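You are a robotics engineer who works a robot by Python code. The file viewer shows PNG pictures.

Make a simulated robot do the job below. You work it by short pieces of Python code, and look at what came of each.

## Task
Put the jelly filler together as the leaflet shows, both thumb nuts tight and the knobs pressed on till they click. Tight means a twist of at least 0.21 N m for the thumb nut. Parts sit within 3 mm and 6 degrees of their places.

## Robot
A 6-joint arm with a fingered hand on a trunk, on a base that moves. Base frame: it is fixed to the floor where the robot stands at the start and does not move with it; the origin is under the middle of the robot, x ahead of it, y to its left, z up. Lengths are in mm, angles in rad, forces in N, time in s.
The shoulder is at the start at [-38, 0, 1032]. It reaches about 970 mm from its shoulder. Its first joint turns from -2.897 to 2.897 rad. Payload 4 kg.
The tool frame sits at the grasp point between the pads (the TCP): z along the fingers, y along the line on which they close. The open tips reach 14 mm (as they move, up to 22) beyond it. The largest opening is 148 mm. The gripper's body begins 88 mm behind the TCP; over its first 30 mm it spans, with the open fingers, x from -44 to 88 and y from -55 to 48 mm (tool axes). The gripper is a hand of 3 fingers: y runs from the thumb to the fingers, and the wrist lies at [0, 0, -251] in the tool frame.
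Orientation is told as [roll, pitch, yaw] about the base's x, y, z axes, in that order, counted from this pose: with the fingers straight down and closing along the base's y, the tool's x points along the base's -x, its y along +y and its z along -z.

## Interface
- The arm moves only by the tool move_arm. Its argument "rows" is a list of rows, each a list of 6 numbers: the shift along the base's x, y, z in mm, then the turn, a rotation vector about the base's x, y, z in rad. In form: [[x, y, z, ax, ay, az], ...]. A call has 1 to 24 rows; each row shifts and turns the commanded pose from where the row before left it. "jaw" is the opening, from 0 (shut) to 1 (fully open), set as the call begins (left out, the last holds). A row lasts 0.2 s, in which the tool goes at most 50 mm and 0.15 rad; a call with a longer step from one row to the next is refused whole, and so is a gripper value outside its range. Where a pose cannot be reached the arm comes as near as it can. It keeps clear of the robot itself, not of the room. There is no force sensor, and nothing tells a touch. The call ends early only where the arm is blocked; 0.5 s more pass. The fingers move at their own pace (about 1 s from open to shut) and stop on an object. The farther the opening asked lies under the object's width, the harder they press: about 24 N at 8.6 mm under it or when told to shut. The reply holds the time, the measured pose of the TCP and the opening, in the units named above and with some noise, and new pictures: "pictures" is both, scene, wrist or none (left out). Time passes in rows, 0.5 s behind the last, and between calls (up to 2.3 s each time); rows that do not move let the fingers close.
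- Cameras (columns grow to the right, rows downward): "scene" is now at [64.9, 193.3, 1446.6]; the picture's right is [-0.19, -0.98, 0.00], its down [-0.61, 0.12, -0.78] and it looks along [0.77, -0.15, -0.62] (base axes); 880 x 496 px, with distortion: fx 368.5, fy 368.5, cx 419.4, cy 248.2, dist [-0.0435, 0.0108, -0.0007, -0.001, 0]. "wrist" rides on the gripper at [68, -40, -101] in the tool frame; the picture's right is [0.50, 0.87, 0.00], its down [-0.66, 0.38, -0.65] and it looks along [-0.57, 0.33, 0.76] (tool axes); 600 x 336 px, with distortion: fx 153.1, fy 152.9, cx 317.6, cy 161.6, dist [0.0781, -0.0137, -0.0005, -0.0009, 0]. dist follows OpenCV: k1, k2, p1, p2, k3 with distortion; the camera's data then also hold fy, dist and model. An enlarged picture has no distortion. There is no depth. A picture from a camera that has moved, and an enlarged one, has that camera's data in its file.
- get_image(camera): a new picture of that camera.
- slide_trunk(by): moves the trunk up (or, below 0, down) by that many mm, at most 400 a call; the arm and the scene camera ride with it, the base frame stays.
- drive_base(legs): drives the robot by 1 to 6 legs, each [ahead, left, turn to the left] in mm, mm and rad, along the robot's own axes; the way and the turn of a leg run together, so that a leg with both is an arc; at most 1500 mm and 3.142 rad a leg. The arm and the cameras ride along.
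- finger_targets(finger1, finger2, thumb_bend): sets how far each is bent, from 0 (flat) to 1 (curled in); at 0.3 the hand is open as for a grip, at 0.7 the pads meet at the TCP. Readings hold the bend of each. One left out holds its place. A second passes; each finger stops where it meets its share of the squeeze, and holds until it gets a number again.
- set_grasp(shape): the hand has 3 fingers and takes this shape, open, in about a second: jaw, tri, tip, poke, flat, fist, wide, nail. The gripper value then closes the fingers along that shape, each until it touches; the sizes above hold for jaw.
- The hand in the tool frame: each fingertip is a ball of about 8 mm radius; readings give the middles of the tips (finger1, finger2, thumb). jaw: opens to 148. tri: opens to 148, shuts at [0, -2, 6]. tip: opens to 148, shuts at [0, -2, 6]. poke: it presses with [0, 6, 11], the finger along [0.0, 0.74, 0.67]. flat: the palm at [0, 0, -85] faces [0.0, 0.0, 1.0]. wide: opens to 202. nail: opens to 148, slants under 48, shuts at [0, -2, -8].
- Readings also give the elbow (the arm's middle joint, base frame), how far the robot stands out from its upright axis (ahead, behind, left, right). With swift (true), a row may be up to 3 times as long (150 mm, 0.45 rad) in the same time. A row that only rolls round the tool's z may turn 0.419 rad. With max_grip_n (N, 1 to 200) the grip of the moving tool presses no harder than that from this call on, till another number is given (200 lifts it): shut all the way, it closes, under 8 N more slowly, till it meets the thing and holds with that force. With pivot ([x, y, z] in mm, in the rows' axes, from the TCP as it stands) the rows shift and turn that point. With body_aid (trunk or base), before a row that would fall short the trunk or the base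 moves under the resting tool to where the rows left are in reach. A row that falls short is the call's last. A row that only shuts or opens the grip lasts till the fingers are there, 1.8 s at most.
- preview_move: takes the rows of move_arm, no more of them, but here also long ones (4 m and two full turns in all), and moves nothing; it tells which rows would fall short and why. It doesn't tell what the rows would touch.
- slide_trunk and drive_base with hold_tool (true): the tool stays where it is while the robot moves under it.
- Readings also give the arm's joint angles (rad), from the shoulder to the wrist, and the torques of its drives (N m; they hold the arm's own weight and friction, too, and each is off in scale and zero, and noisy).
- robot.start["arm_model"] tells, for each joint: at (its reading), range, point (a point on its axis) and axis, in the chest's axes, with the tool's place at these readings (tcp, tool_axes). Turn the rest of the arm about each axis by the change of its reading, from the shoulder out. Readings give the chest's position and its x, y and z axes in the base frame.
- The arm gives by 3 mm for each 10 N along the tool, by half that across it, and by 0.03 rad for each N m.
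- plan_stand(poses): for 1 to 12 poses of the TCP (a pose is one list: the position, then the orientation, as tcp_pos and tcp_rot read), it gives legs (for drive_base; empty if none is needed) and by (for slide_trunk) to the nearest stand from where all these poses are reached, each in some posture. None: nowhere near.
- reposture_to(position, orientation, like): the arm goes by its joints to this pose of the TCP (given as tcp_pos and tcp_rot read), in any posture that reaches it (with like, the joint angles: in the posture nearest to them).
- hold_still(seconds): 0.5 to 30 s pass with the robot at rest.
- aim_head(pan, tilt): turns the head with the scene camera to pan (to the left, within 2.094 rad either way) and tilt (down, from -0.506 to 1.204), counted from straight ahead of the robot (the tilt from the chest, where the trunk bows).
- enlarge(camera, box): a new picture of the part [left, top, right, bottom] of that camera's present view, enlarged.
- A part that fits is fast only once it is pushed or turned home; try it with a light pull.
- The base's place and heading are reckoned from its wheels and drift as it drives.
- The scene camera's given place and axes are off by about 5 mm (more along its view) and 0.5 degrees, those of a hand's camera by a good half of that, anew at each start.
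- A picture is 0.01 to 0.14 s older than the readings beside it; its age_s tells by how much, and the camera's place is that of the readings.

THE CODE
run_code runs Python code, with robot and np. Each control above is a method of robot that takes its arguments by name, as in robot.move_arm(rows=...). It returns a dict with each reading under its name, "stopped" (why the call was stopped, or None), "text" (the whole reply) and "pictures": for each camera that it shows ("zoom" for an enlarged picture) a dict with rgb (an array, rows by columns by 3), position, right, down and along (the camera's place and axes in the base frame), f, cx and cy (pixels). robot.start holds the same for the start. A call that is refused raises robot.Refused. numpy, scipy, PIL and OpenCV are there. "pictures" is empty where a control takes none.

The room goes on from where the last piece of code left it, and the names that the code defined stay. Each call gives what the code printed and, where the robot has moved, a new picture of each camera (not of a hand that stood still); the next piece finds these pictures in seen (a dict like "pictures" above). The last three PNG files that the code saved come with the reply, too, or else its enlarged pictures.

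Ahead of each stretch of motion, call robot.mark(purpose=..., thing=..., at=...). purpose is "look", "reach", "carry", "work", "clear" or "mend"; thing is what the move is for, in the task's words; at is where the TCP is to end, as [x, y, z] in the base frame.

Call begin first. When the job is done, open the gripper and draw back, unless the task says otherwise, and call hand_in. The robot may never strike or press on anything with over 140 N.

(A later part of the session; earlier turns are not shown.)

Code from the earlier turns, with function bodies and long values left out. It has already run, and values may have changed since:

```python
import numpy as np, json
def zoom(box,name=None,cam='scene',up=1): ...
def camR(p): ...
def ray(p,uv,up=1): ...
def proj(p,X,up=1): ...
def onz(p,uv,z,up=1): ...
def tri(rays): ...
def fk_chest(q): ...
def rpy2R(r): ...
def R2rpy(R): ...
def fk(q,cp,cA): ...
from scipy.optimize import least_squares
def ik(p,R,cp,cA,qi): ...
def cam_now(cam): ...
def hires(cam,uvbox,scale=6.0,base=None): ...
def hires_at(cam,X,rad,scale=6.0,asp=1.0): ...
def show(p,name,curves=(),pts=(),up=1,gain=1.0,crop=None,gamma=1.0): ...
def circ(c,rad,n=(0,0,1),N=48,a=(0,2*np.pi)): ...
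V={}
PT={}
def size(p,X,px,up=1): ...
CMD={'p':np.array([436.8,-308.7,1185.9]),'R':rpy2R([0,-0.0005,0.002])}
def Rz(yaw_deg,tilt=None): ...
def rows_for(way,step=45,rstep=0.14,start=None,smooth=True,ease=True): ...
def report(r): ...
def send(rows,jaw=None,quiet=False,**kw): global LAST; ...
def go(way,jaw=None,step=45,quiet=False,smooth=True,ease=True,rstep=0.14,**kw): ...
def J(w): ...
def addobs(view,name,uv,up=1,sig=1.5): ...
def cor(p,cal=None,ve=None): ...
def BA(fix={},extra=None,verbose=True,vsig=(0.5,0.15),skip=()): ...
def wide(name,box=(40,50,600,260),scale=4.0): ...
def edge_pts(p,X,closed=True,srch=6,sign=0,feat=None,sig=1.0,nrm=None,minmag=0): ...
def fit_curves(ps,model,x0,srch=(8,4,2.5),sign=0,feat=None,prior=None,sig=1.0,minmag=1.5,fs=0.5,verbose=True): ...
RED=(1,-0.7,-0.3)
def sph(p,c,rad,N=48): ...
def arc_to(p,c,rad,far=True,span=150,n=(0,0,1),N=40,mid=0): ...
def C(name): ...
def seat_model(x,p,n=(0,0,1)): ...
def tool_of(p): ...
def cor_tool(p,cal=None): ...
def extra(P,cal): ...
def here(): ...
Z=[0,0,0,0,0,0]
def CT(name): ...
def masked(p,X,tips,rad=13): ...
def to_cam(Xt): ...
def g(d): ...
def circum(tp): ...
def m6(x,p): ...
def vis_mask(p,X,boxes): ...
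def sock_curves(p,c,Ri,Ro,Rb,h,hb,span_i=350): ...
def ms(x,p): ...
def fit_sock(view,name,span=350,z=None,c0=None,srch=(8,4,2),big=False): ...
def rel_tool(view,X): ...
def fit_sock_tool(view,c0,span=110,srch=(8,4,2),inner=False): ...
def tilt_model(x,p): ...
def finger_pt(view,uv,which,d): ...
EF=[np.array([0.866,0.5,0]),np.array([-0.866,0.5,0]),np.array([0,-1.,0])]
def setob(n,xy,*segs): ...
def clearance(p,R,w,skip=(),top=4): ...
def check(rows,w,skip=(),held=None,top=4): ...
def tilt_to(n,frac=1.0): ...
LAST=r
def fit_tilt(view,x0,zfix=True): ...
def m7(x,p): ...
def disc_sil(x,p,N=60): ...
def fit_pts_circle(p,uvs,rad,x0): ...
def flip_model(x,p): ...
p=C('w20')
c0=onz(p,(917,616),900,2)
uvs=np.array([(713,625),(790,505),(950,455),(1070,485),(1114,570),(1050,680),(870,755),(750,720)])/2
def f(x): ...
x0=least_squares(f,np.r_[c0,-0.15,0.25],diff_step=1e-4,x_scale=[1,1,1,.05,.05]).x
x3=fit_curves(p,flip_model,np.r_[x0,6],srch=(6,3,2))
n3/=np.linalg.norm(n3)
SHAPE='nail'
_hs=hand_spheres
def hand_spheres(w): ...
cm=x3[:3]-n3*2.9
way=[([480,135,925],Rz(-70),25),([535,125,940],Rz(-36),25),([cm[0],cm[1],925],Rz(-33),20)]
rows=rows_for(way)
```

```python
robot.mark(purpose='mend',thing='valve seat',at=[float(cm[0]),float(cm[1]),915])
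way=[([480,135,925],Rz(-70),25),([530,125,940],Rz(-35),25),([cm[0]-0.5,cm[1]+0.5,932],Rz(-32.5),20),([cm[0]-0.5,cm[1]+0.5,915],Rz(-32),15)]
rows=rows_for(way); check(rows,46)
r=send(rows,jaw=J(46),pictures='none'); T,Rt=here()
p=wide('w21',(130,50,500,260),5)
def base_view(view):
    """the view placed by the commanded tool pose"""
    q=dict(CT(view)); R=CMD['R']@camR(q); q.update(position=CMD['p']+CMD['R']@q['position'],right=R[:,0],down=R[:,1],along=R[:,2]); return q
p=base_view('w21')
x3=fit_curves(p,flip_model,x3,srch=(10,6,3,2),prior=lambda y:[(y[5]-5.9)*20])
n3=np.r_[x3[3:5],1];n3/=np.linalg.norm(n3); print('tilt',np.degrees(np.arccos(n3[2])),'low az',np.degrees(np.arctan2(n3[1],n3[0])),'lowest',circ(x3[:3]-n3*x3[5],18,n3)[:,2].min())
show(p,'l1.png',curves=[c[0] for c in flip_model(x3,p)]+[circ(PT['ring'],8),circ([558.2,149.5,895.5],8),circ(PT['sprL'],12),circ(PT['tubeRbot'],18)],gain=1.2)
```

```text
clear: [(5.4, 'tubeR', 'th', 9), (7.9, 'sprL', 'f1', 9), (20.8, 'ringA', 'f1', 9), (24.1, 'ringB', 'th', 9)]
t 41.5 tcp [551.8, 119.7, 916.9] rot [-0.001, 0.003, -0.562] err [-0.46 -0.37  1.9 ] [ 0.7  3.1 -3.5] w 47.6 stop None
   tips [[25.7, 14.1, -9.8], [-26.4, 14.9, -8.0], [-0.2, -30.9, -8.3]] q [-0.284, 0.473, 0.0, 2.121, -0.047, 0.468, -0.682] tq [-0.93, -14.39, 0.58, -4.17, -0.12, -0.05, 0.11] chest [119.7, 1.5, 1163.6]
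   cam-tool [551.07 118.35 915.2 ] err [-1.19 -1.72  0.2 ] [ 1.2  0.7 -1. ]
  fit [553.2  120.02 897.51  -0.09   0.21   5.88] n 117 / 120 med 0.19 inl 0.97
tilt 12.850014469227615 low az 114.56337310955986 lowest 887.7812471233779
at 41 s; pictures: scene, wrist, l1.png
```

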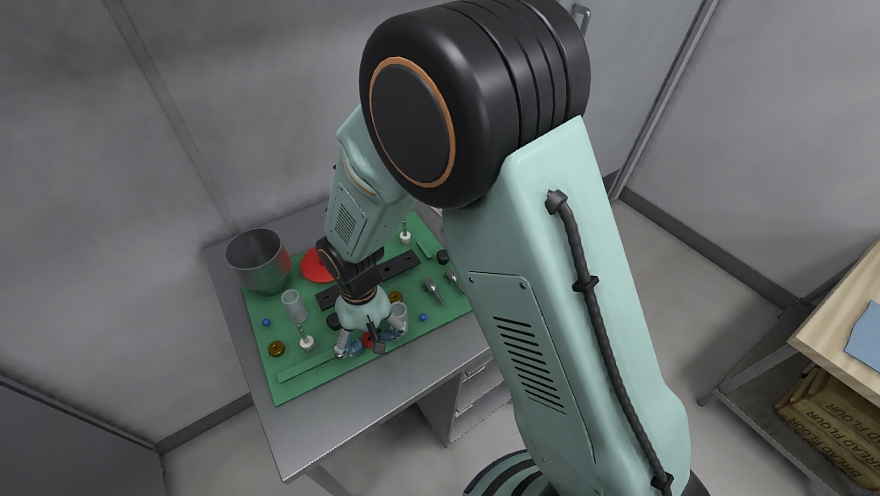

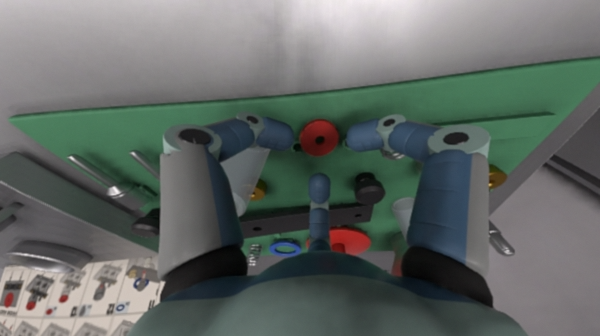

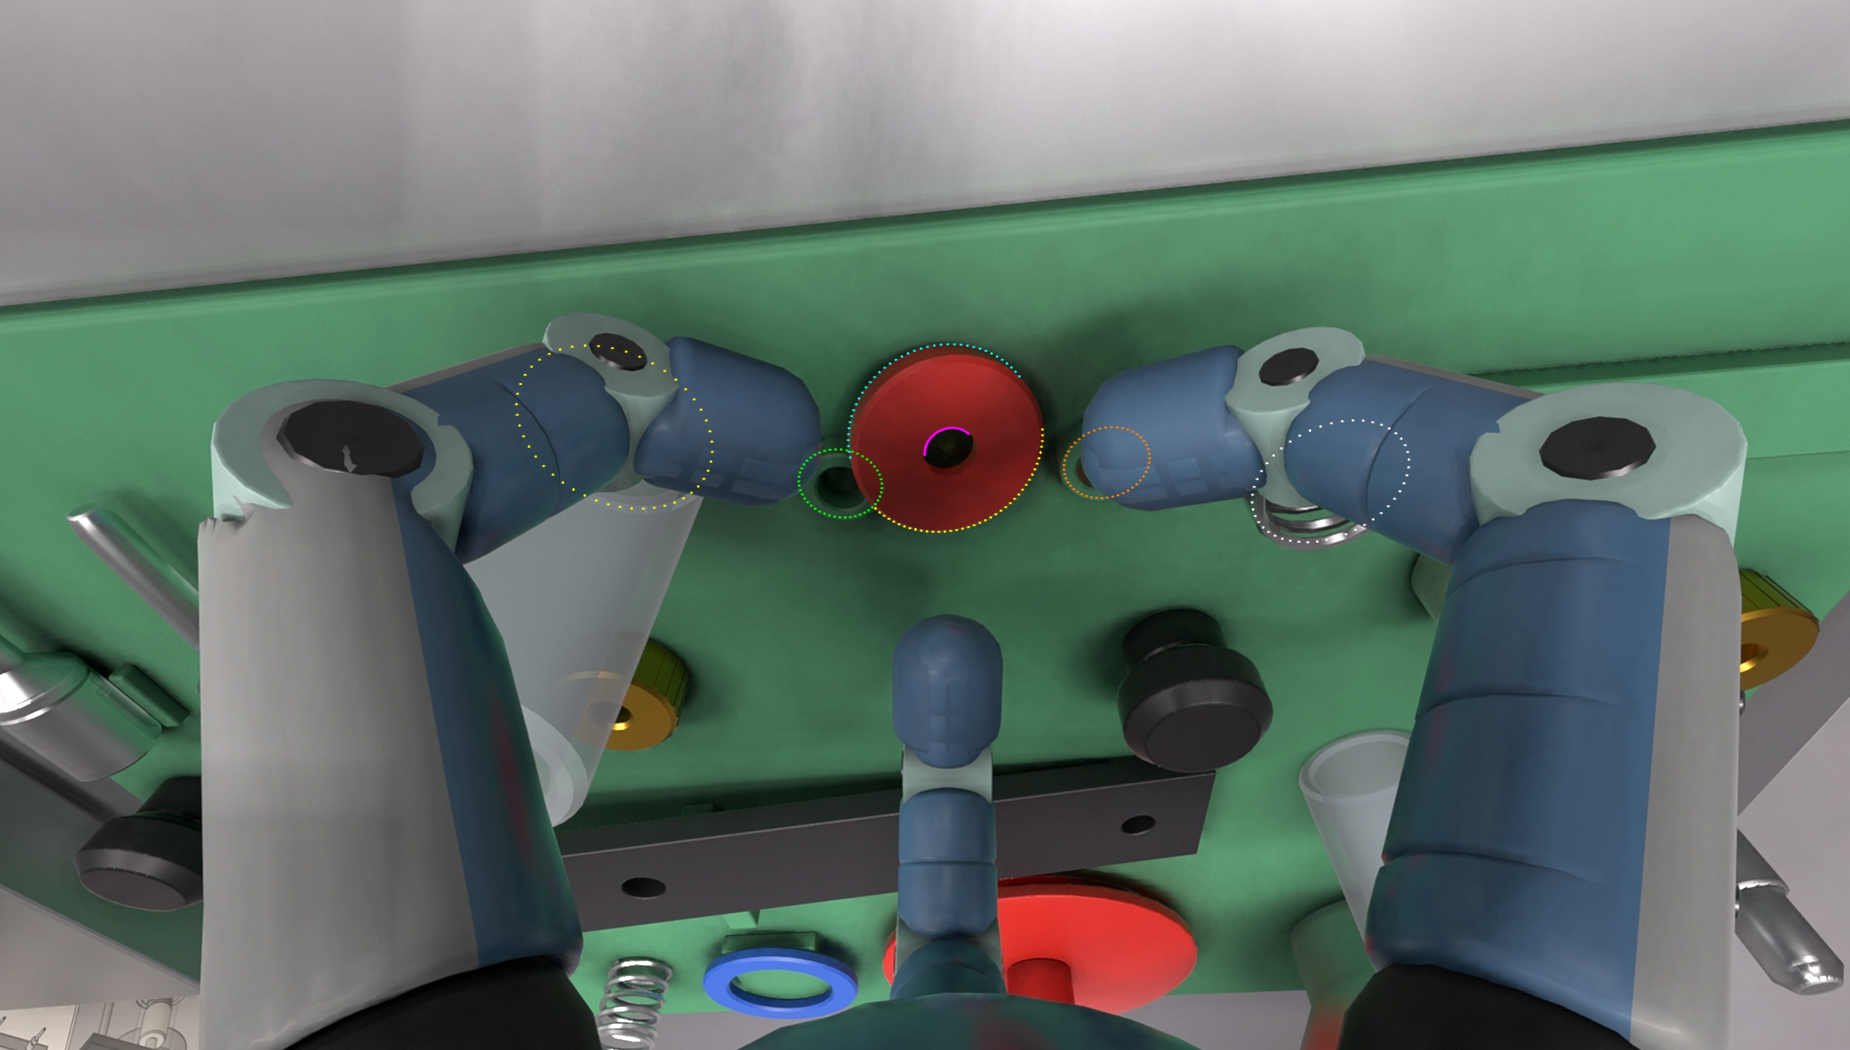

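```python
def lean(az,deg): 
    a=np.radians(az); return np.array([-np.sin(a),np.cos(a),0])*np.radians(deg)
Rg=Rz(-32,lean(118,2.5))
tgt=np.array([552.8,119.8,888.2])
robot.mark(purpose='mend',thing='valve seat',at=tgt.tolist())
r=go([(tgt+[0,0,8],Rg,10),(tgt,Rg,5)],pictures='none')
V['w22']=hires_at('wrist',[cm],45,asp=1.3); p=CT('w22')
def flip_tool(x,p):
    n=np.array([x[3],x[4],-1]); n=n/np.linalg.norm(n)
    return [(arc_to(p,x[:3]-n*0.7,17.9,True,150,n),{'feat':RED,'sign':-1}),(arc_to(p,x[:3]-n*5.9,18,False,150,n),{'feat':RED,'sign':-1}),(arc_to(p,x[:3],4.7,False,140,n),{'k':0.6})]
nt=CMD['R'].T@n3; x0=np.r_[CMD['R'].T@(x3[:3]-CMD['p']),-nt[:2]/nt[2]]
def seat_report(x,view):
    n=np.array([x[3],x[4],-1]); n/=np.linalg.norm(n); print('tilt in hand',np.degrees(np.arccos(-n[2])).round(1),'lowest z',circ(x[:3]-5.9*n,18,n)[:,2].max().round(1))
    for t in V[view]['tips']:
        d=t-x[:3]; h=d@n; rr=np.linalg.norm(d-h*n); print('  tip over top',h.round(1),'radial',rr.round(1),'dist',np.hypot(max(rr-18,0),max(h,-5.9-h,0)).round(1))
xt=fit_curves(p,flip_tool,x0,srch=(10,6,3,2)); seat_report(xt,'w22')
show(p,'l1.png',curves=[c[0] for c in flip_tool(xt,p)],gain=1.3)
```

```text
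t 42.9 tcp [553.1, 119.8, 888.7] rot [-0.021, -0.035, -0.56] err [0.3 0.  0.5] [ 2.2  1.9 -1.9] w 47.9 stop None
   tips [[25.7, 14.1, -9.8], [-26.4, 14.9, -8.0], [-0.2, -30.9, -8.3]] q [-0.307, 0.536, 0.0, 2.122, -0.169, 0.401, -0.548] tq [-0.21, -14.57, 0.77, -3.4, -0.02, -0.04, 0.05] chest [119.5, 1.6, 1163.6]
  fit [-0.29 -0.57 -8.97  0.15  0.1 ] n 110 / 120 med 0.26 inl 0.96
tilt in hand 10.2 lowest z 0.0
  tip over top 6.1 radial 29.2 dist 12.8
  tip over top -3.1 radial 30.2 dist 12.2
  tip over top -3.8 radial 30.1 dist 12.1
at 43 s; pictures: scene, wrist, l1.png
```

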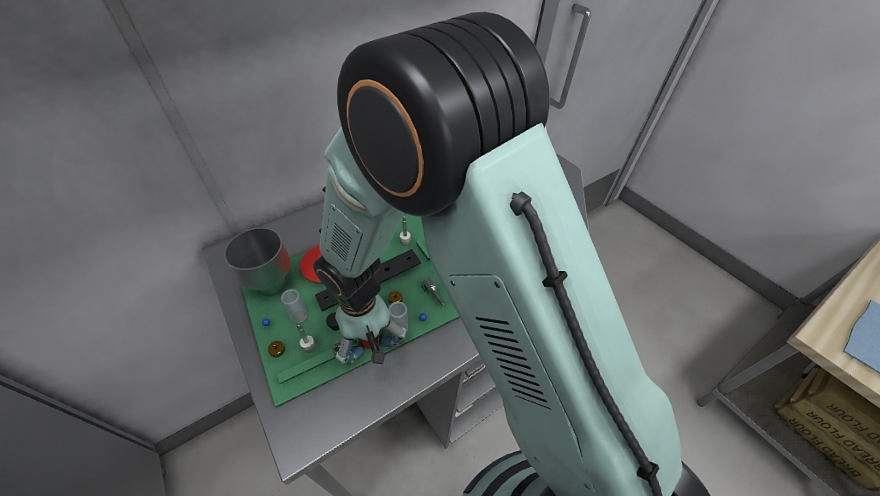

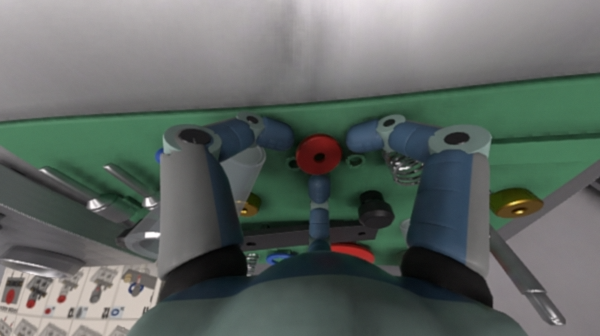

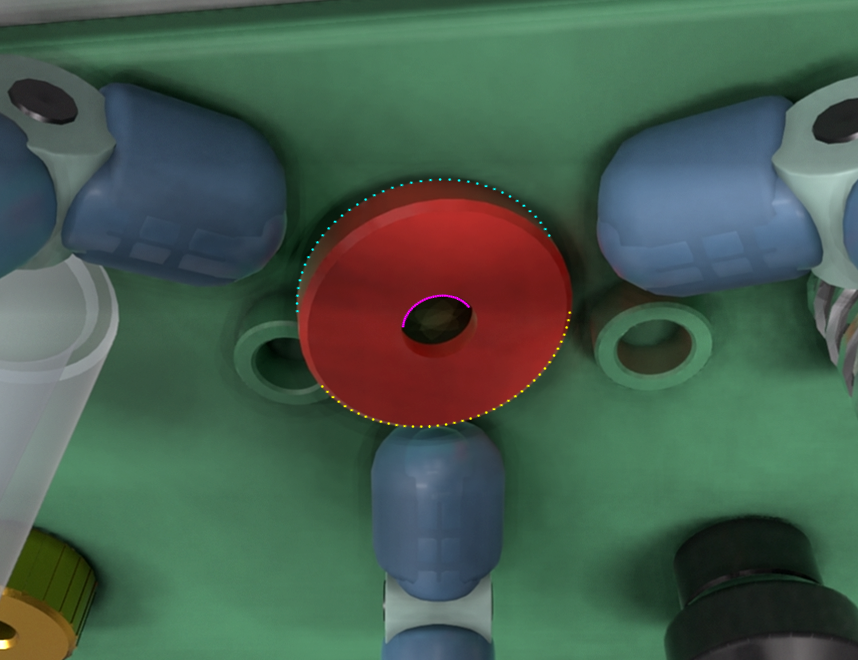

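```python
r=send([[0,0,-0.7,0,0,0],Z],jaw=J(24),max_grip_n=5,pictures='none')
V['w23']=hires_at('wrist',[cm],45,asp=1.3); p=CT('w23'); print(circum(LAST['fingertips']))
def flip_held(x,p):
    n=np.array([x[3],x[4],-1]); n=n/np.linalg.norm(n)
    return [(arc_to(p,x[:3]-n*0.7,17.9,True,40,n,mid=m_),{'feat':RED,'sign':-1}) for m_ in (-58,58)]+[(arc_to(p,x[:3]-n*5.9,18,False,70,n),{'feat':RED,'sign':-1}),(arc_to(p,x[:3],4.7,False,140,n),{'k':0.6})]
xt=fit_curves(p,flip_held,xt,srch=(14,8,4,2)); seat_report(xt,'w23')
show(p,'l1.png',curves=[c[0] for c in flip_held(xt,p)],gain=1.3,up=1.5)
```

```text
t 44.0 tcp [554.2, 120.3, 889.2] rot [-0.021, -0.035, -0.56] err [1.4 0.5 1.7] [ 2.2  1.9 -1.9] w 32.7 stop None
   tips [[19.1, 10.9, -9.7], [-20.0, 10.9, -9.2], [0.1, -24.0, -9.0]] q [-0.307, 0.539, 0.0, 2.121, -0.169, 0.398, -0.546] tq [-0.02, -14.21, 0.46, -3.54, -0.2, 0.15, 0.05] chest [119.5, 1.6, 1163.6]
(array([-0.45, -1.08]), np.float64(22.92794440775063))
  fit [  0.7   -1.48 -10.8    0.13   0.09] n 138 / 160 med 0.31 inl 0.94
tilt in hand 8.7 lowest z -2.3
  tip over top 2.3 radial 22.1 dist 4.7
  tip over top -3.1 radial 24.0 dist 6.0
  tip over top -3.8 radial 22.3 dist 4.3
at 44 s; pictures: scene, wrist, l1.png
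```

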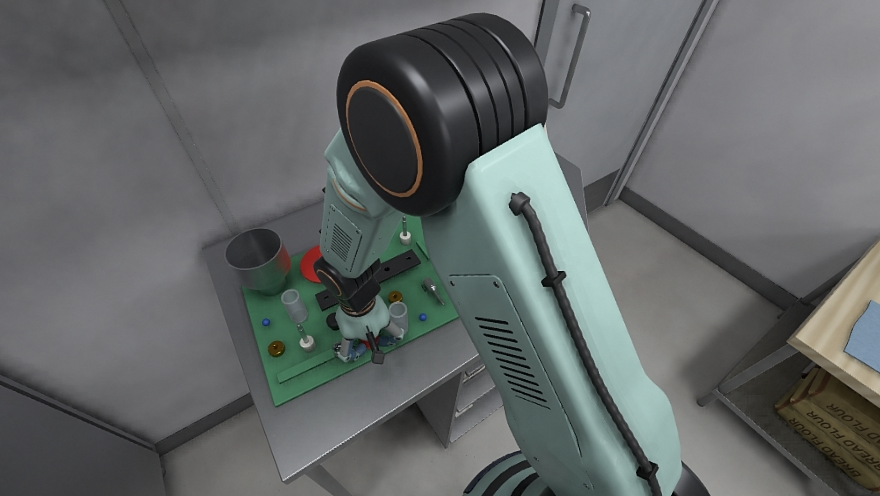

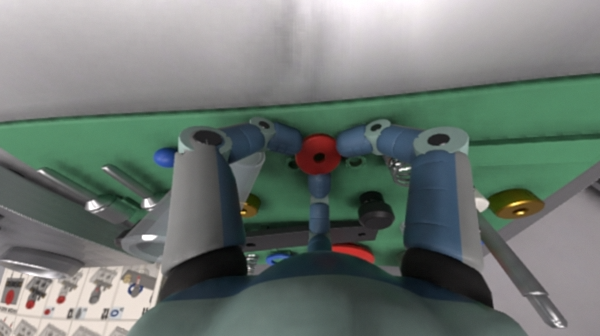

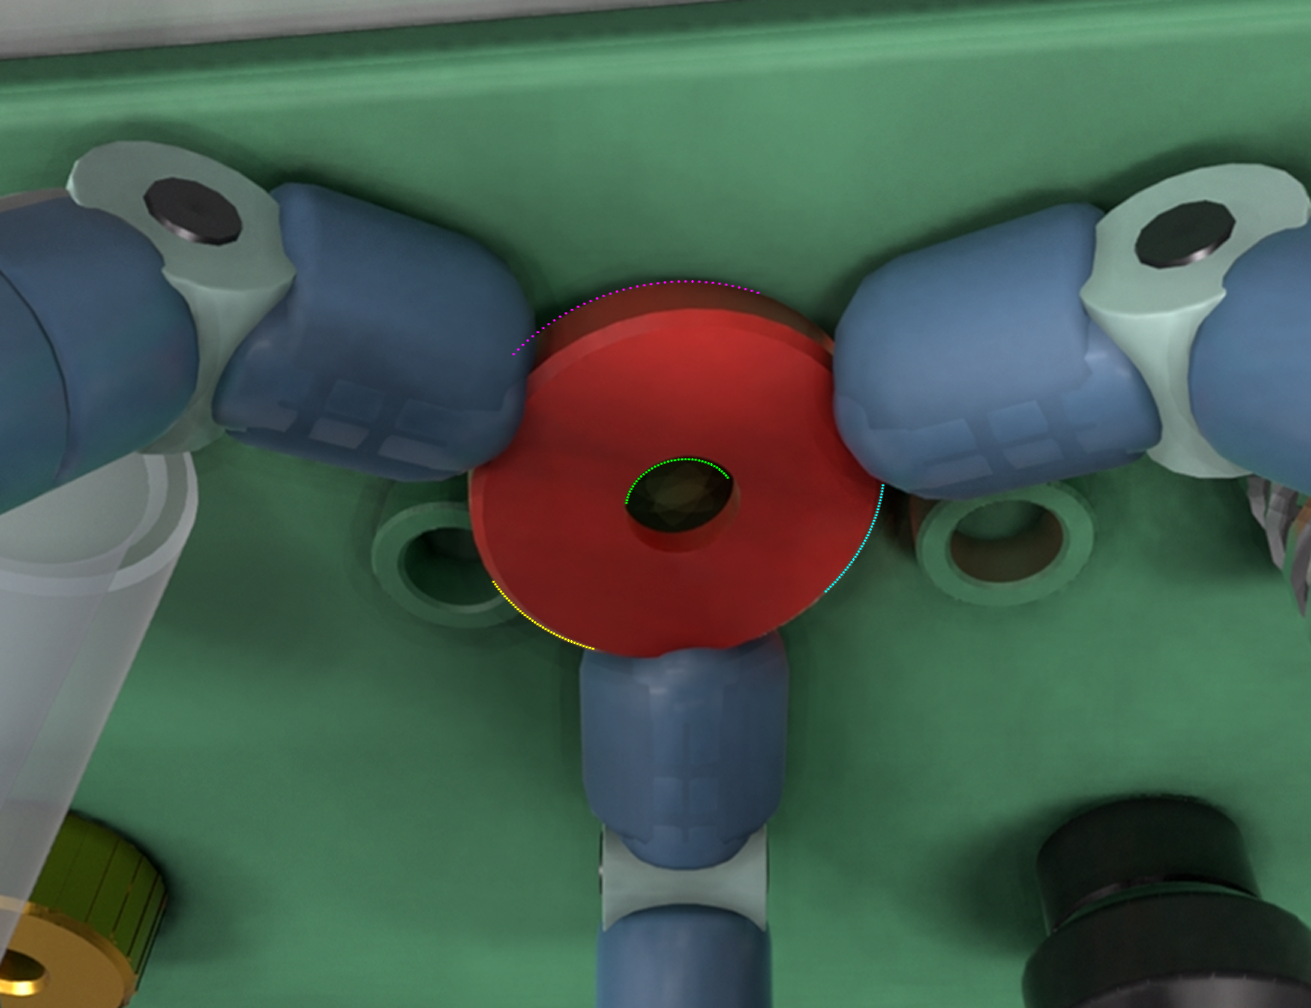

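```python
r=send([[0,0,4,0,0,0],[0,0,5,0,0,0],[0,0,4,0,0,0]],pictures='none')
V['w24']=hires_at('wrist',[cm+[0,0,13]],45,asp=1.3); p=CT('w24'); print(circum(LAST['fingertips']))
xt=fit_curves(p,flip_held,xt,srch=(14,8,4,2)); seat_report(xt,'w24')
show(p,'l1.png',curves=[c[0] for c in flip_held(xt,p)],gain=1.3,up=1.2)
```

```text
t 45.0 tcp [552.6, 118.8, 900.6] rot [-0.022, -0.034, -0.56] err [-0.2 -1.   0.1] [ 1.9  3.3 -1.9] w 30.8 stop None
   tips [[19.0, 11.3, -8.4], [-18.6, 10.3, -8.7], [0.3, -23.5, -7.9]] q [-0.307, 0.51, 0.0, 2.124, -0.164, 0.426, -0.553] tq [-0.82, -14.34, 0.32, -4.59, -0.08, 0.03, 0.07] chest [119.7, 1.6, 1163.6]
(array([ 0.52, -1.19]), np.float64(22.30768983056377))
  fit [-0.95  0.72 -7.64  0.15  0.23] n 107 / 160 med 0.15 inl 0.99
tilt in hand 15.1 lowest z 2.7
  tip over top 5.9 radial 21.8 dist 7.0
  tip over top 0.6 radial 20.1 dist 2.2
  tip over top -4.9 radial 23.8 dist 5.8
at 45 s; pictures: scene, wrist, l1.png
```

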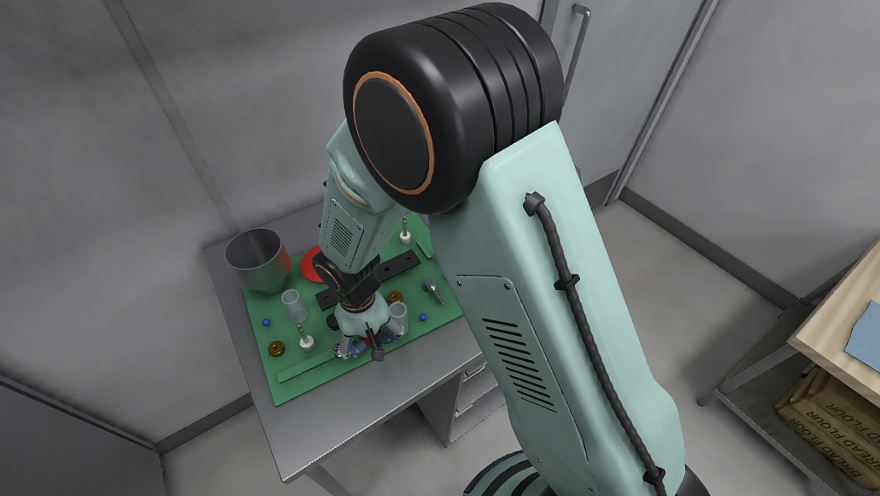

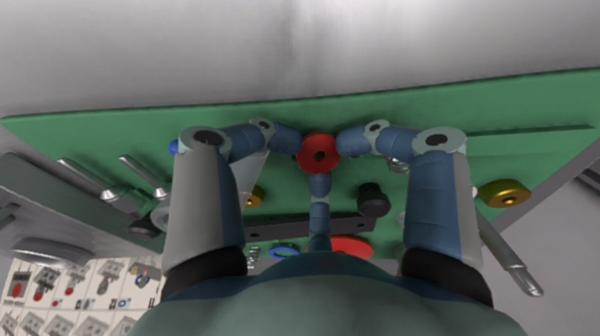

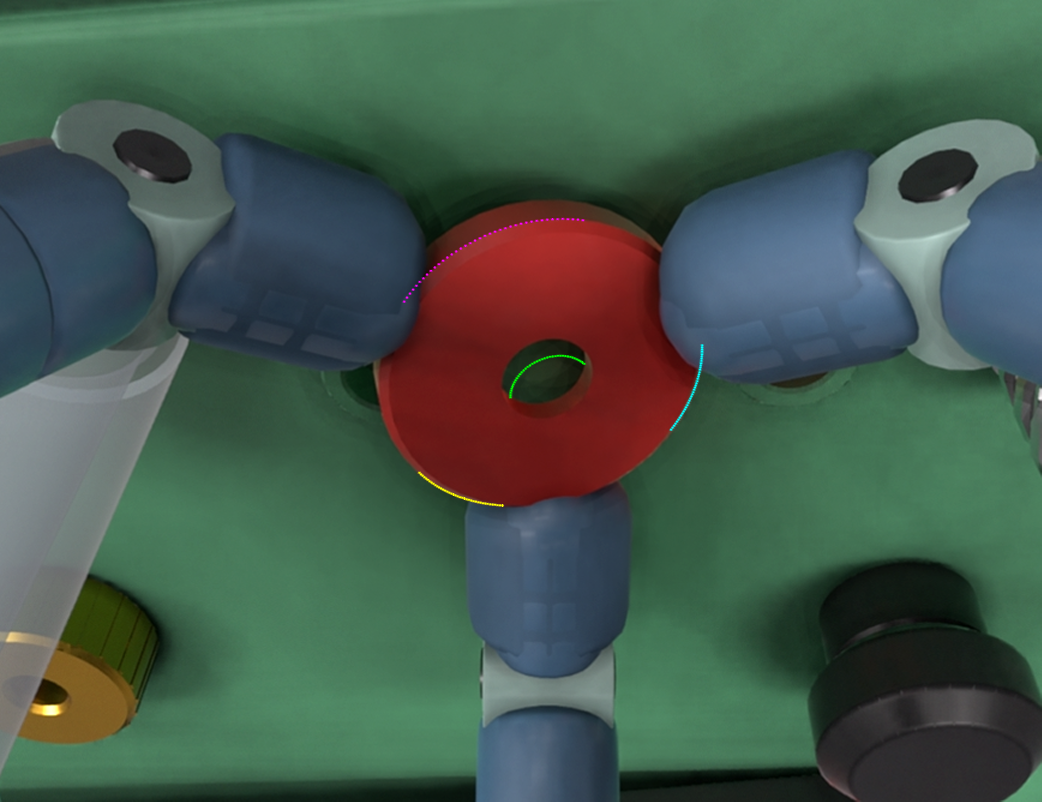

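```python
def fit_manual(p,groups,x0,up=1):
    """groups: list of (uvs, radius, depth below top); tool frame, n=(a,b,-1)"""
    def f(x):
        n=np.array([x[3],x[4],-1]); n=n/np.linalg.norm(n); res=[]
        for uvs,rad,dep in groups:
            c=proj(p,circ(x[:3]-n*dep,rad,n,180),up); a=c; b=np.roll(c,-1,0)
            for u in np.array(uvs,float):
                t=np.clip(((u-a)*(b-a)).sum(1)/((b-a)**2).sum(1),0,1); d=a+t[:,None]*(b-a)-u; j=np.linalg.norm(d,axis=1).argmin()
                e=(b-a)[j]/np.linalg.norm((b-a)[j]); res.append(d[j][0]*e[1]-d[j][1]*e[0])
        return res
    return least_squares(f,x0,x_scale=[1,1,1,.05,.05]).x
x0=fit_manual(p,[([(430,244),(480,212),(545,201),(600,208),(650,235)],18,5.9),([(460,268),(500,241),(560,229),(620,235),(390,400)],17,0),([(400,455),(450,495),(650,462),(690,405)],17.9,0.7),([(503,385),(520,351),(560,339),(592,370),(575,403),(535,417)],4.7,0)],[0,-1,-10,0.2,0.2],up=1.2); print(x0)
xt=fit_curves(p,flip_held,x0,srch=(4,2)); seat_report(xt,'w24')
show(p,'l1.png',curves=[c[0] for c in flip_held(xt,p)],gain=1.3,up=1.2)
```

```text
[ 1.65 -1.22 -9.68  0.27  0.14]
  fit [ 0.86 -1.05 -8.44  0.24  0.13] n 123 / 160 med 0.28 inl 0.9
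tilt in hand 15.3 lowest z 2.0
  tip over top 5.7 radial 21.2 dist 6.5
  tip over top -2.8 radial 22.3 dist 4.3
  tip over top -3.5 radial 22.2 dist 4.2
at 45 s; pictures: l1.png
```

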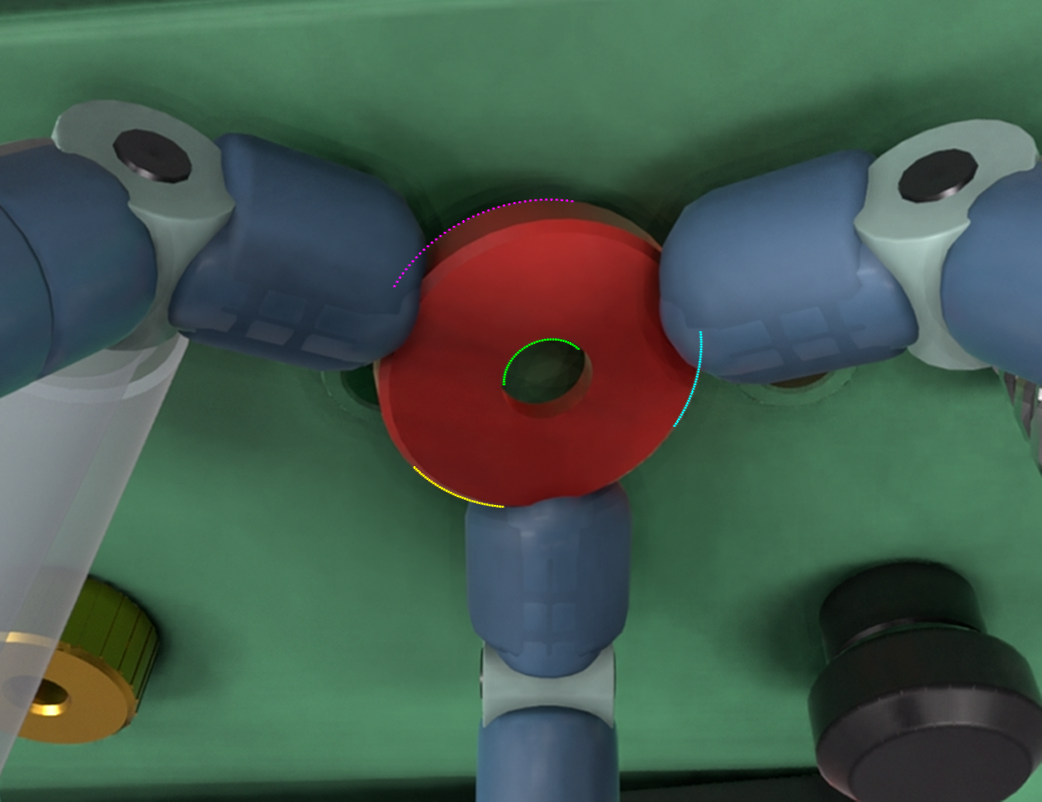

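```python
MAT=888.5
pB=np.array([561.4,98.8]); p0=CMD['p'].copy()
skip=('ringA','ringB')
for f_ in np.linspace(0,1,6):
    xy=p0[:2]+(pB-p0[:2])*f_
    print(round(f_,1),[(psi,clearance(np.r_[xy,903],Rz(psi),30,skip,top=1)[0][:2]) for psi in (-32,-40,-48,-56,-64,-72)])
SHAPE='nail'
for psi in (-66,-70,-74): print(psi,clearance(np.r_[pB,890],Rz(psi),44,('ringB',)))
```

```text
0.0 [(-32, (3.8, 'tubeR')), (-40, (-0.3, 'sprL')), (-48, (-4.4, 'sprL')), (-56, (-5.9, 'sprL')), (-64, (-5.2, 'sprL')), (-72, (-1.8, 'sprL'))]
0.2 [(-32, (0.2, 'tubeR')), (-40, (2.1, 'sprL')), (-48, (-1.6, 'sprL')), (-56, (-3.0, 'sprL')), (-64, (-1.6, 'sprL')), (-72, (2.2, 'sprL'))]
0.4 [(-32, (-3.1, 'tubeR')), (-40, (4.1, 'tubeR')), (-48, (1.8, 'sprL')), (-56, (0.9, 'sprL')), (-64, (2.6, 'sprL')), (-72, (6.5, 'sprL'))]
0.6 [(-32, (-6.2, 'tubeR')), (-40, (0.2, 'tubeR')), (-48, (5.1, 'sprL')), (-56, (4.6, 'sprL')), (-64, (6.5, 'sprL')), (-72, (10.4, 'sprL'))]
0.8 [(-32, (-9.7, 'tubeR')), (-40, (-3.7, 'tubeR')), (-48, (1.9, 'tubeR')), (-56, (7.0, 'tubeR')), (-64, (10.4, 'sprL')), (-72, (12.1, 'tubeR'))]
1.0 [(-32, (-13.2, 'tubeR')), (-40, (-7.5, 'tubeR')), (-48, (-2.2, 'tubeR')), (-56, (2.6, 'tubeR')), (-64, (6.9, 'tubeR')), (-72, (10.4, 'tubeR'))]
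-66 [(-2.9, 'ringA', 'f1'), (6.7, 'sprL', 'f1'), (8.5, 'tubeR', 'th'), (10.3, 'nutR', 'f2')]
-70 [(-1.6, 'ringA', 'f1'), (9.1, 'nutR', 'f2'), (9.7, 'sprL', 'f1'), (10.5, 'tubeR', 'palm')]
-74 [(0.4, 'ringA', 'f1'), (8.5, 'nutR', 'f2'), (10.4, 'tubeR', 'f2'), (13.2, 'sprL', 'f1')]
at 45 s; pictures: none, as the robot has not moved
```

```python
robot.mark(purpose='mend',thing='valve seat',at=[561.4,98.8,901])
way=[]
for f_,psi,zz in ((0.25,-38.5,903),(0.5,-47,904),(0.75,-59,904),(0.92,-68,903),(1.0,-74,901)):
    way.append((np.r_[p0[:2]+(pB-p0[:2])*f_,zz],Rz(psi,lean(118,2.5*(1-f_)))))
rows=[];pp=CMD['p'];RR=CMD['R']
for p_,R_ in way: rows+=rows_for([(p_,R_)],start={'p':pp,'R':RR},rstep=0.149); pp,RR=p_,R_
check(rows,30,skip); print(len(rows))
r=send(rows,pictures='none')
V['w25']=hires_at('wrist',[CMD['p']+[0,0,5]],45,asp=1.3); p=CT('w25'); print(circum(LAST['fingertips']))
xt2=fit_curves(p,flip_held,xt,srch=(10,6,4,2)); seat_report(xt2,'w25')
show(p,'l1.png',curves=[c[0] for c in flip_held(xt2,p)],gain=1.3,up=1.2)
h=hires_at('scene',[CMD['p']],55,asp=1.3); show(h,'l2.png',up=1.5,gain=1.3)
```

```text
clear: [(2.7, 'sprL', 'f1', 1), (6.0, 'tubeR', 'th', 0), (19.5, 'nutR', 'f2', 6), (23.6, 'knobL', 'f1', 6)]
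7
t 46.8 tcp [562.7, 98.5, 902.3] rot [0.001, -0.003, -1.296] err [ 1.3 -0.3  1.3] [-2.6 -1.8 -4.5] w 30.9 stop None
   tips [[18.6, 9.5, -8.9], [-18.6, 10.3, -8.7], [0.3, -23.5, -7.9]] q [-0.23, 0.511, 0.0, 2.108, -0.051, 0.438, 0.002] tq [-0.69, -15.12, 0.63, -4.27, -0.1, 0.05, 0.07] chest [119.7, 1.6, 1163.6]
(array([-0.25, -1.62]), np.float64(21.884720986623645))
  fit [ 1.02 -1.94 -8.68  0.23  0.11] n 132 / 160 med 0.25 inl 0.92
tilt in hand 14.4 lowest z 1.5
  tip over top 5.4 radial 20.3 dist 5.9
  tip over top -3.0 radial 22.9 dist 4.9
  tip over top -3.3 radial 21.3 dist 3.3
at 47 s; pictures: scene, wrist, l1.png, l2.png
```

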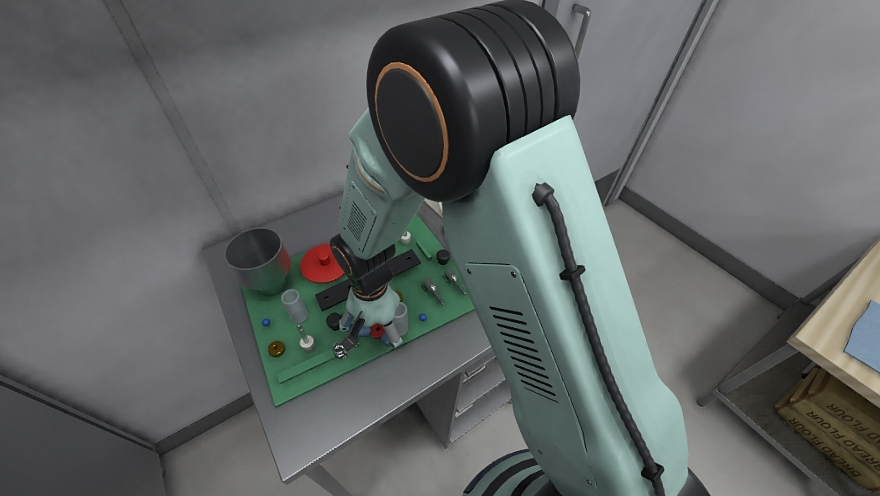

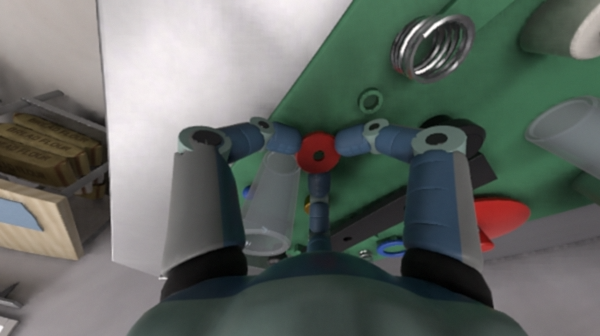

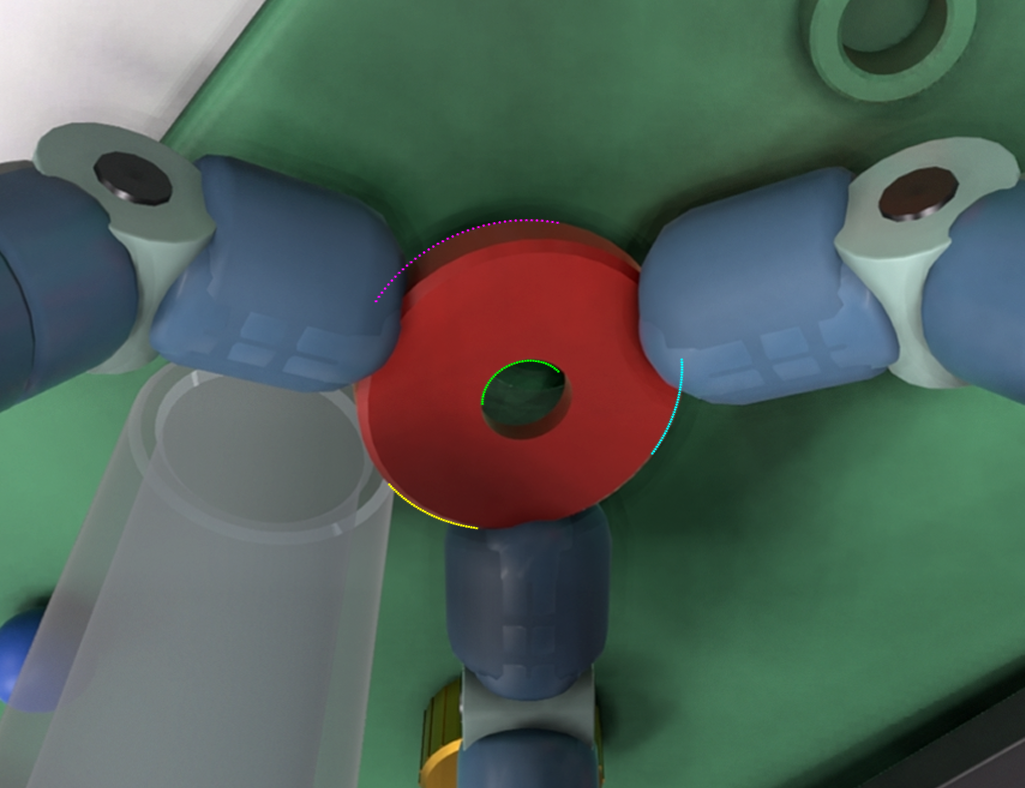

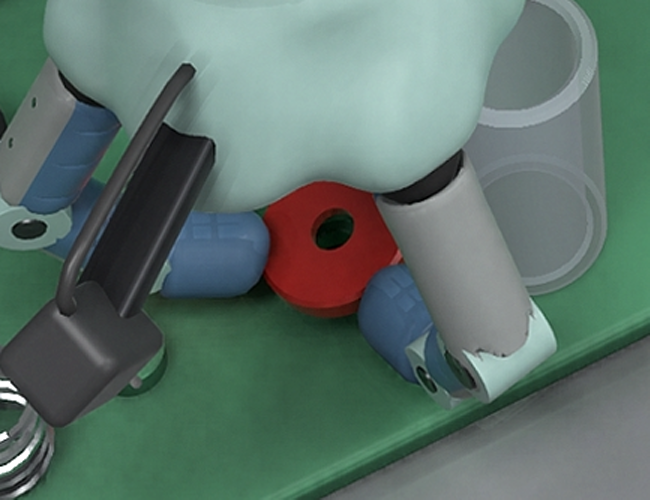

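```python
robot.mark(purpose='mend',thing='valve seat',at=[562,99,889.5])
r=go([([562.4,99.0,893.5],None)],step=4,pictures='none',quiet=True)
r=send([Z,Z],jaw=J(43),pictures='none',quiet=True)
r=go([([561.2,98.8,889.3],None)],step=4,pictures='none')
V['w26']=hires_at('wrist',[CMD['p']+[0,0,5]],45,asp=1.3); p=CT('w26')
xt=fit_curves(p,flip_tool,np.r_[0,0,-11.5,0,0],srch=(14,8,4,2),prior=lambda y:y[3:]*30); seat_report(xt,'w26')
show(p,'l1.png',curves=[c[0] for c in flip_tool(xt,p)],gain=1.3,up=1.2)
```

```text
t 49.6 tcp [561.7, 99.5, 890.6] rot [0.003, -0.004, -1.292] err [0.5 0.7 1.3] [-3.  -4.  -0.5] w 42.6 stop None
   tips [[25.2, 15.0, -8.8], [-25.2, 15.5, -8.0], [-0.6, -28.8, -8.2]] q [-0.23, 0.539, 0.0, 2.11, -0.058, 0.407, 0.007] tq [-1.04, -14.43, 0.46, -3.09, -0.02, 0.12, 0.1] chest [119.7, 1.5, 1163.6]
  fit [-0.61 -1.7  -9.63  0.03 -0.22] n 61 / 120 med 0.48 inl 0.82
tilt in hand 12.7 lowest z 0.1
  tip over top -3.6 radial 30.5 dist 12.5
  tip over top -6.1 radial 29.4 dist 11.4
  tip over top 4.5 radial 26.8 dist 9.8
at 50 s; pictures: scene, wrist, l1.png
```

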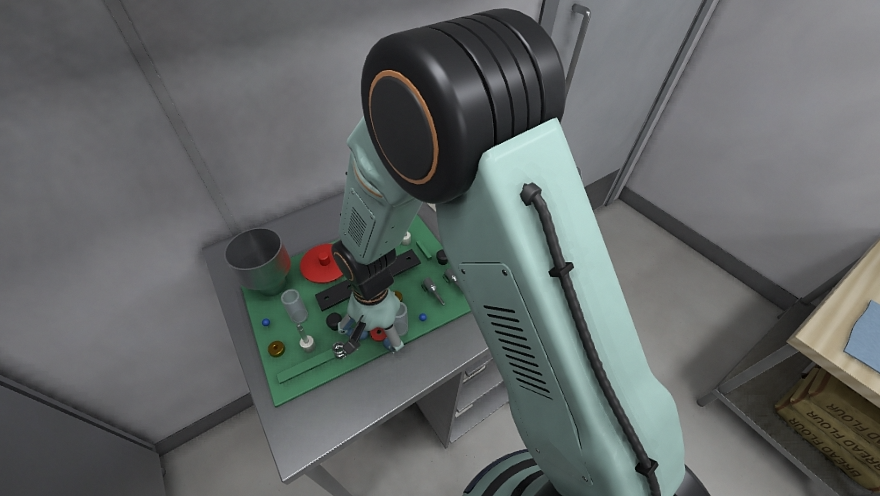

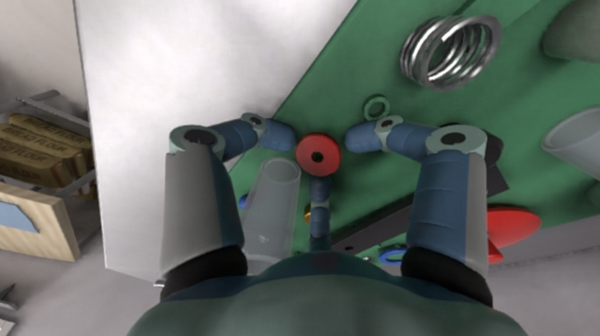

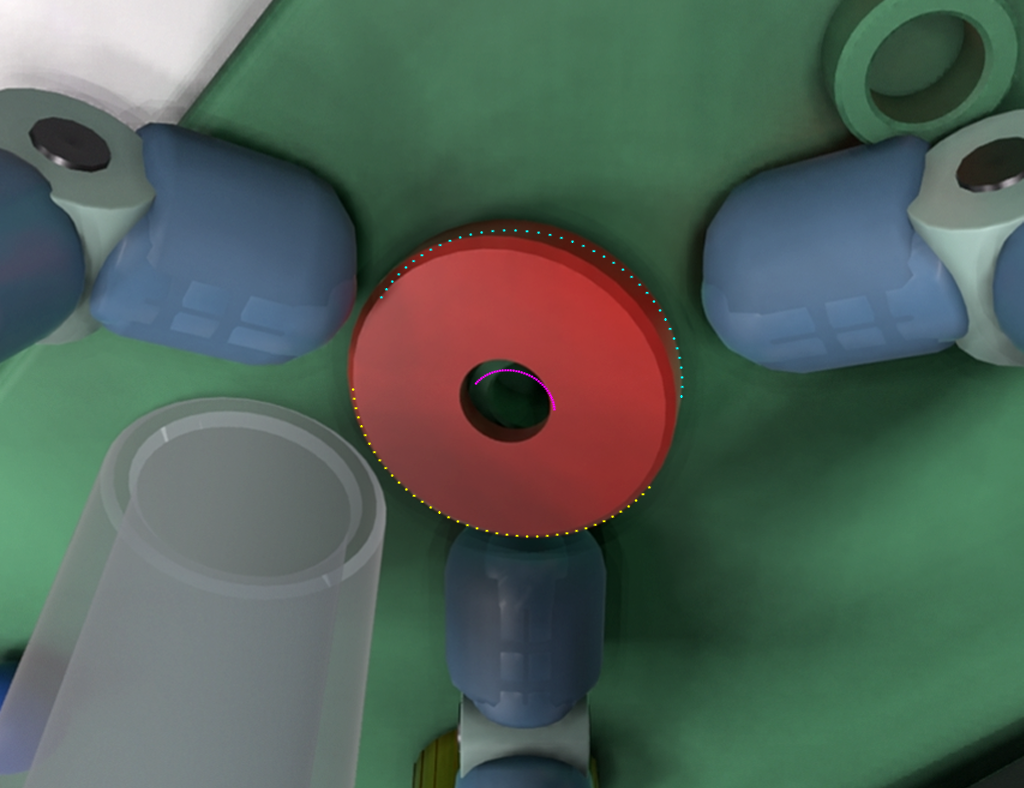

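```python
x0=fit_manual(p,[([(440,234),(520,221),(600,245),(660,305),(683,385)],18,5.9),([(400,281),(490,249),(570,264),(640,330),(666,420)],17,0),([(351,385),(400,480),(530,537),(620,512)],17.9,0.7),([(460,398),(475,366),(510,360),(550,395),(540,432),(505,441)],4.7,0)],[0,-1,-10,0.1,-0.2],up=1.2); print(x0)
xt=fit_curves(p,flip_tool,x0,srch=(3,2)); seat_report(xt,'w26')
show(p,'l1.png',curves=[c[0] for c in flip_tool(xt,p)],gain=1.3,up=1.2)
h=hires_at('scene',[CMD['p']],55,asp=1.3); show(h,'l2.png',up=1.5,gain=1.3)
```

```text
[  0.62  -2.99 -10.52   0.04  -0.32]
  fit [  0.52  -3.02 -10.31   0.05  -0.3 ] n 107 / 120 med 0.31 inl 0.92
tilt in hand 17.1 lowest z 0.6
  tip over top -5.3 radial 30.1 dist 12.1
  tip over top -8.9 radial 30.5 dist 12.9
  tip over top 5.4 radial 25.3 dist 9.1
at 50 s; pictures: l1.png, l2.png
```

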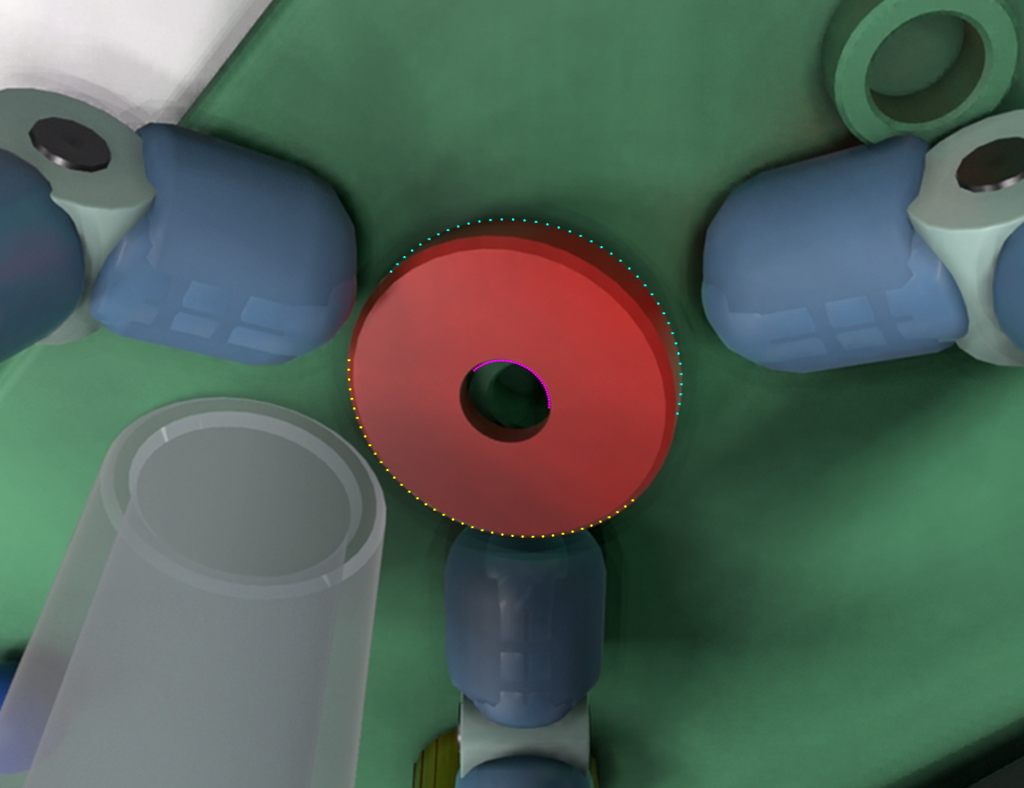

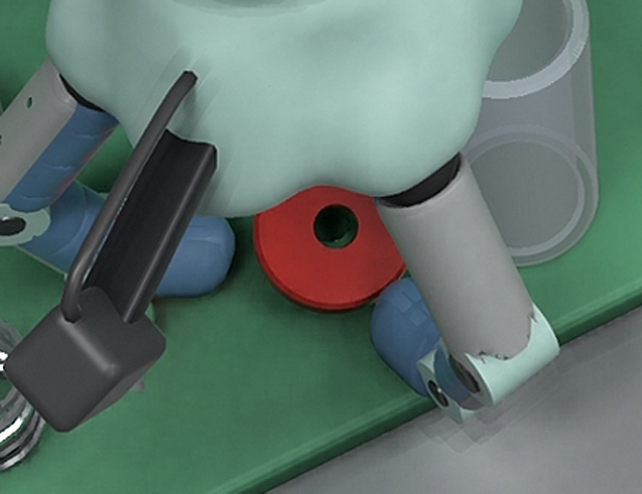

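```python
robot.mark(purpose='mend',thing='valve seat',at=[559.7,98.6,905])
r=go([([559.7,98.6,890.6],Rz(-74,lean(190,4.5)))],step=4,pictures='none',quiet=True)
r=send([Z,Z],jaw=J(24),max_grip_n=5,pictures='none')
V['w27']=hires_at('wrist',[CMD['p']+[0,0,5]],45,asp=1.3); p=CT('w27'); print(circum(LAST['fingertips']))
xt=fit_curves(p,flip_held,np.r_[0.3,-1,-10,0.05,-0.2],srch=(10,6,4,2)); seat_report(xt,'w27')
show(p,'l1.png',curves=[c[0] for c in flip_held(xt,p)],gain=1.3)
r=send([[0,0,4,0,0,0],[0,0,5,0,0,0],[0,0,5,0,0,0]],pictures='none')
V['w28']=hires_at('wrist',[CMD['p']+[0,0,5]],45,asp=1.3); p=CT('w28'); print(circum(LAST['fingertips']))
xt=fit_curves(p,flip_held,xt,srch=(10,6,4,2)); seat_report(xt,'w28')
show(p,'l2.png',curves=[c[0] for c in flip_held(xt,p)],gain=1.3)
```

```text
t 51.4 tcp [559.2, 97.9, 891.4] rot [0.078, -0.011, -1.292] err [-0.5 -0.7  0.8] [-2.7 -0.7 -0.1] w 31.5 stop None
   tips [[20.5, 10.9, -10.7], [-19.6, 11.0, -8.1], [0.4, -24.0, -8.8]] q [-0.236, 0.51, 0.0, 2.18, -0.094, 0.291, 0.045] tq [-0.61, -14.52, 0.54, -3.6, -0.05, -0.1, 0.11] chest [119.7, 1.6, 1163.6]
(array([ 0.42, -0.77]), np.float64(23.22615983392941))
  fit [  0.9   -2.35 -10.07   0.04  -0.21] n 137 / 160 med 0.25 inl 0.93
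tilt in hand 12.3 lowest z -0.5
  tip over top -1.4 radial 23.6 dist 5.6
  tip over top -5.5 radial 23.9 dist 5.9
  tip over top 3.3 radial 21.4 dist 4.7
t 52.3 tcp [560.1, 99.0, 905.4] rot [0.08, -0.011, -1.292] err [0.4 0.4 0.8] [-2.2 -2.6 -0.1] w 30.5 stop None
   tips [[20.9, 11.5, -8.1], [-19.6, 11.0, -8.1], [0.0, -24.0, -7.2]] q [-0.234, 0.475, 0.0, 2.18, -0.084, 0.326, 0.033] tq [-0.43, -13.7, 0.56, -4.47, -0.03, -0.01, 0.06] chest [119.5, 1.6, 1163.6]
(array([ 0.8 , -0.57]), np.float64(23.447204364334954))
  fit [ 0.59 -2.7  -9.01  0.05 -0.26] n 138 / 160 med 0.29 inl 0.96
tilt in hand 14.8 lowest z 1.3
  tip over top -3.5 radial 24.6 dist 6.6
  tip over top -5.3 radial 23.8 dist 5.8
  tip over top 3.6 radial 21.1 dist 4.7
at 52 s; pictures: scene, wrist, l1.png, l2.png
```

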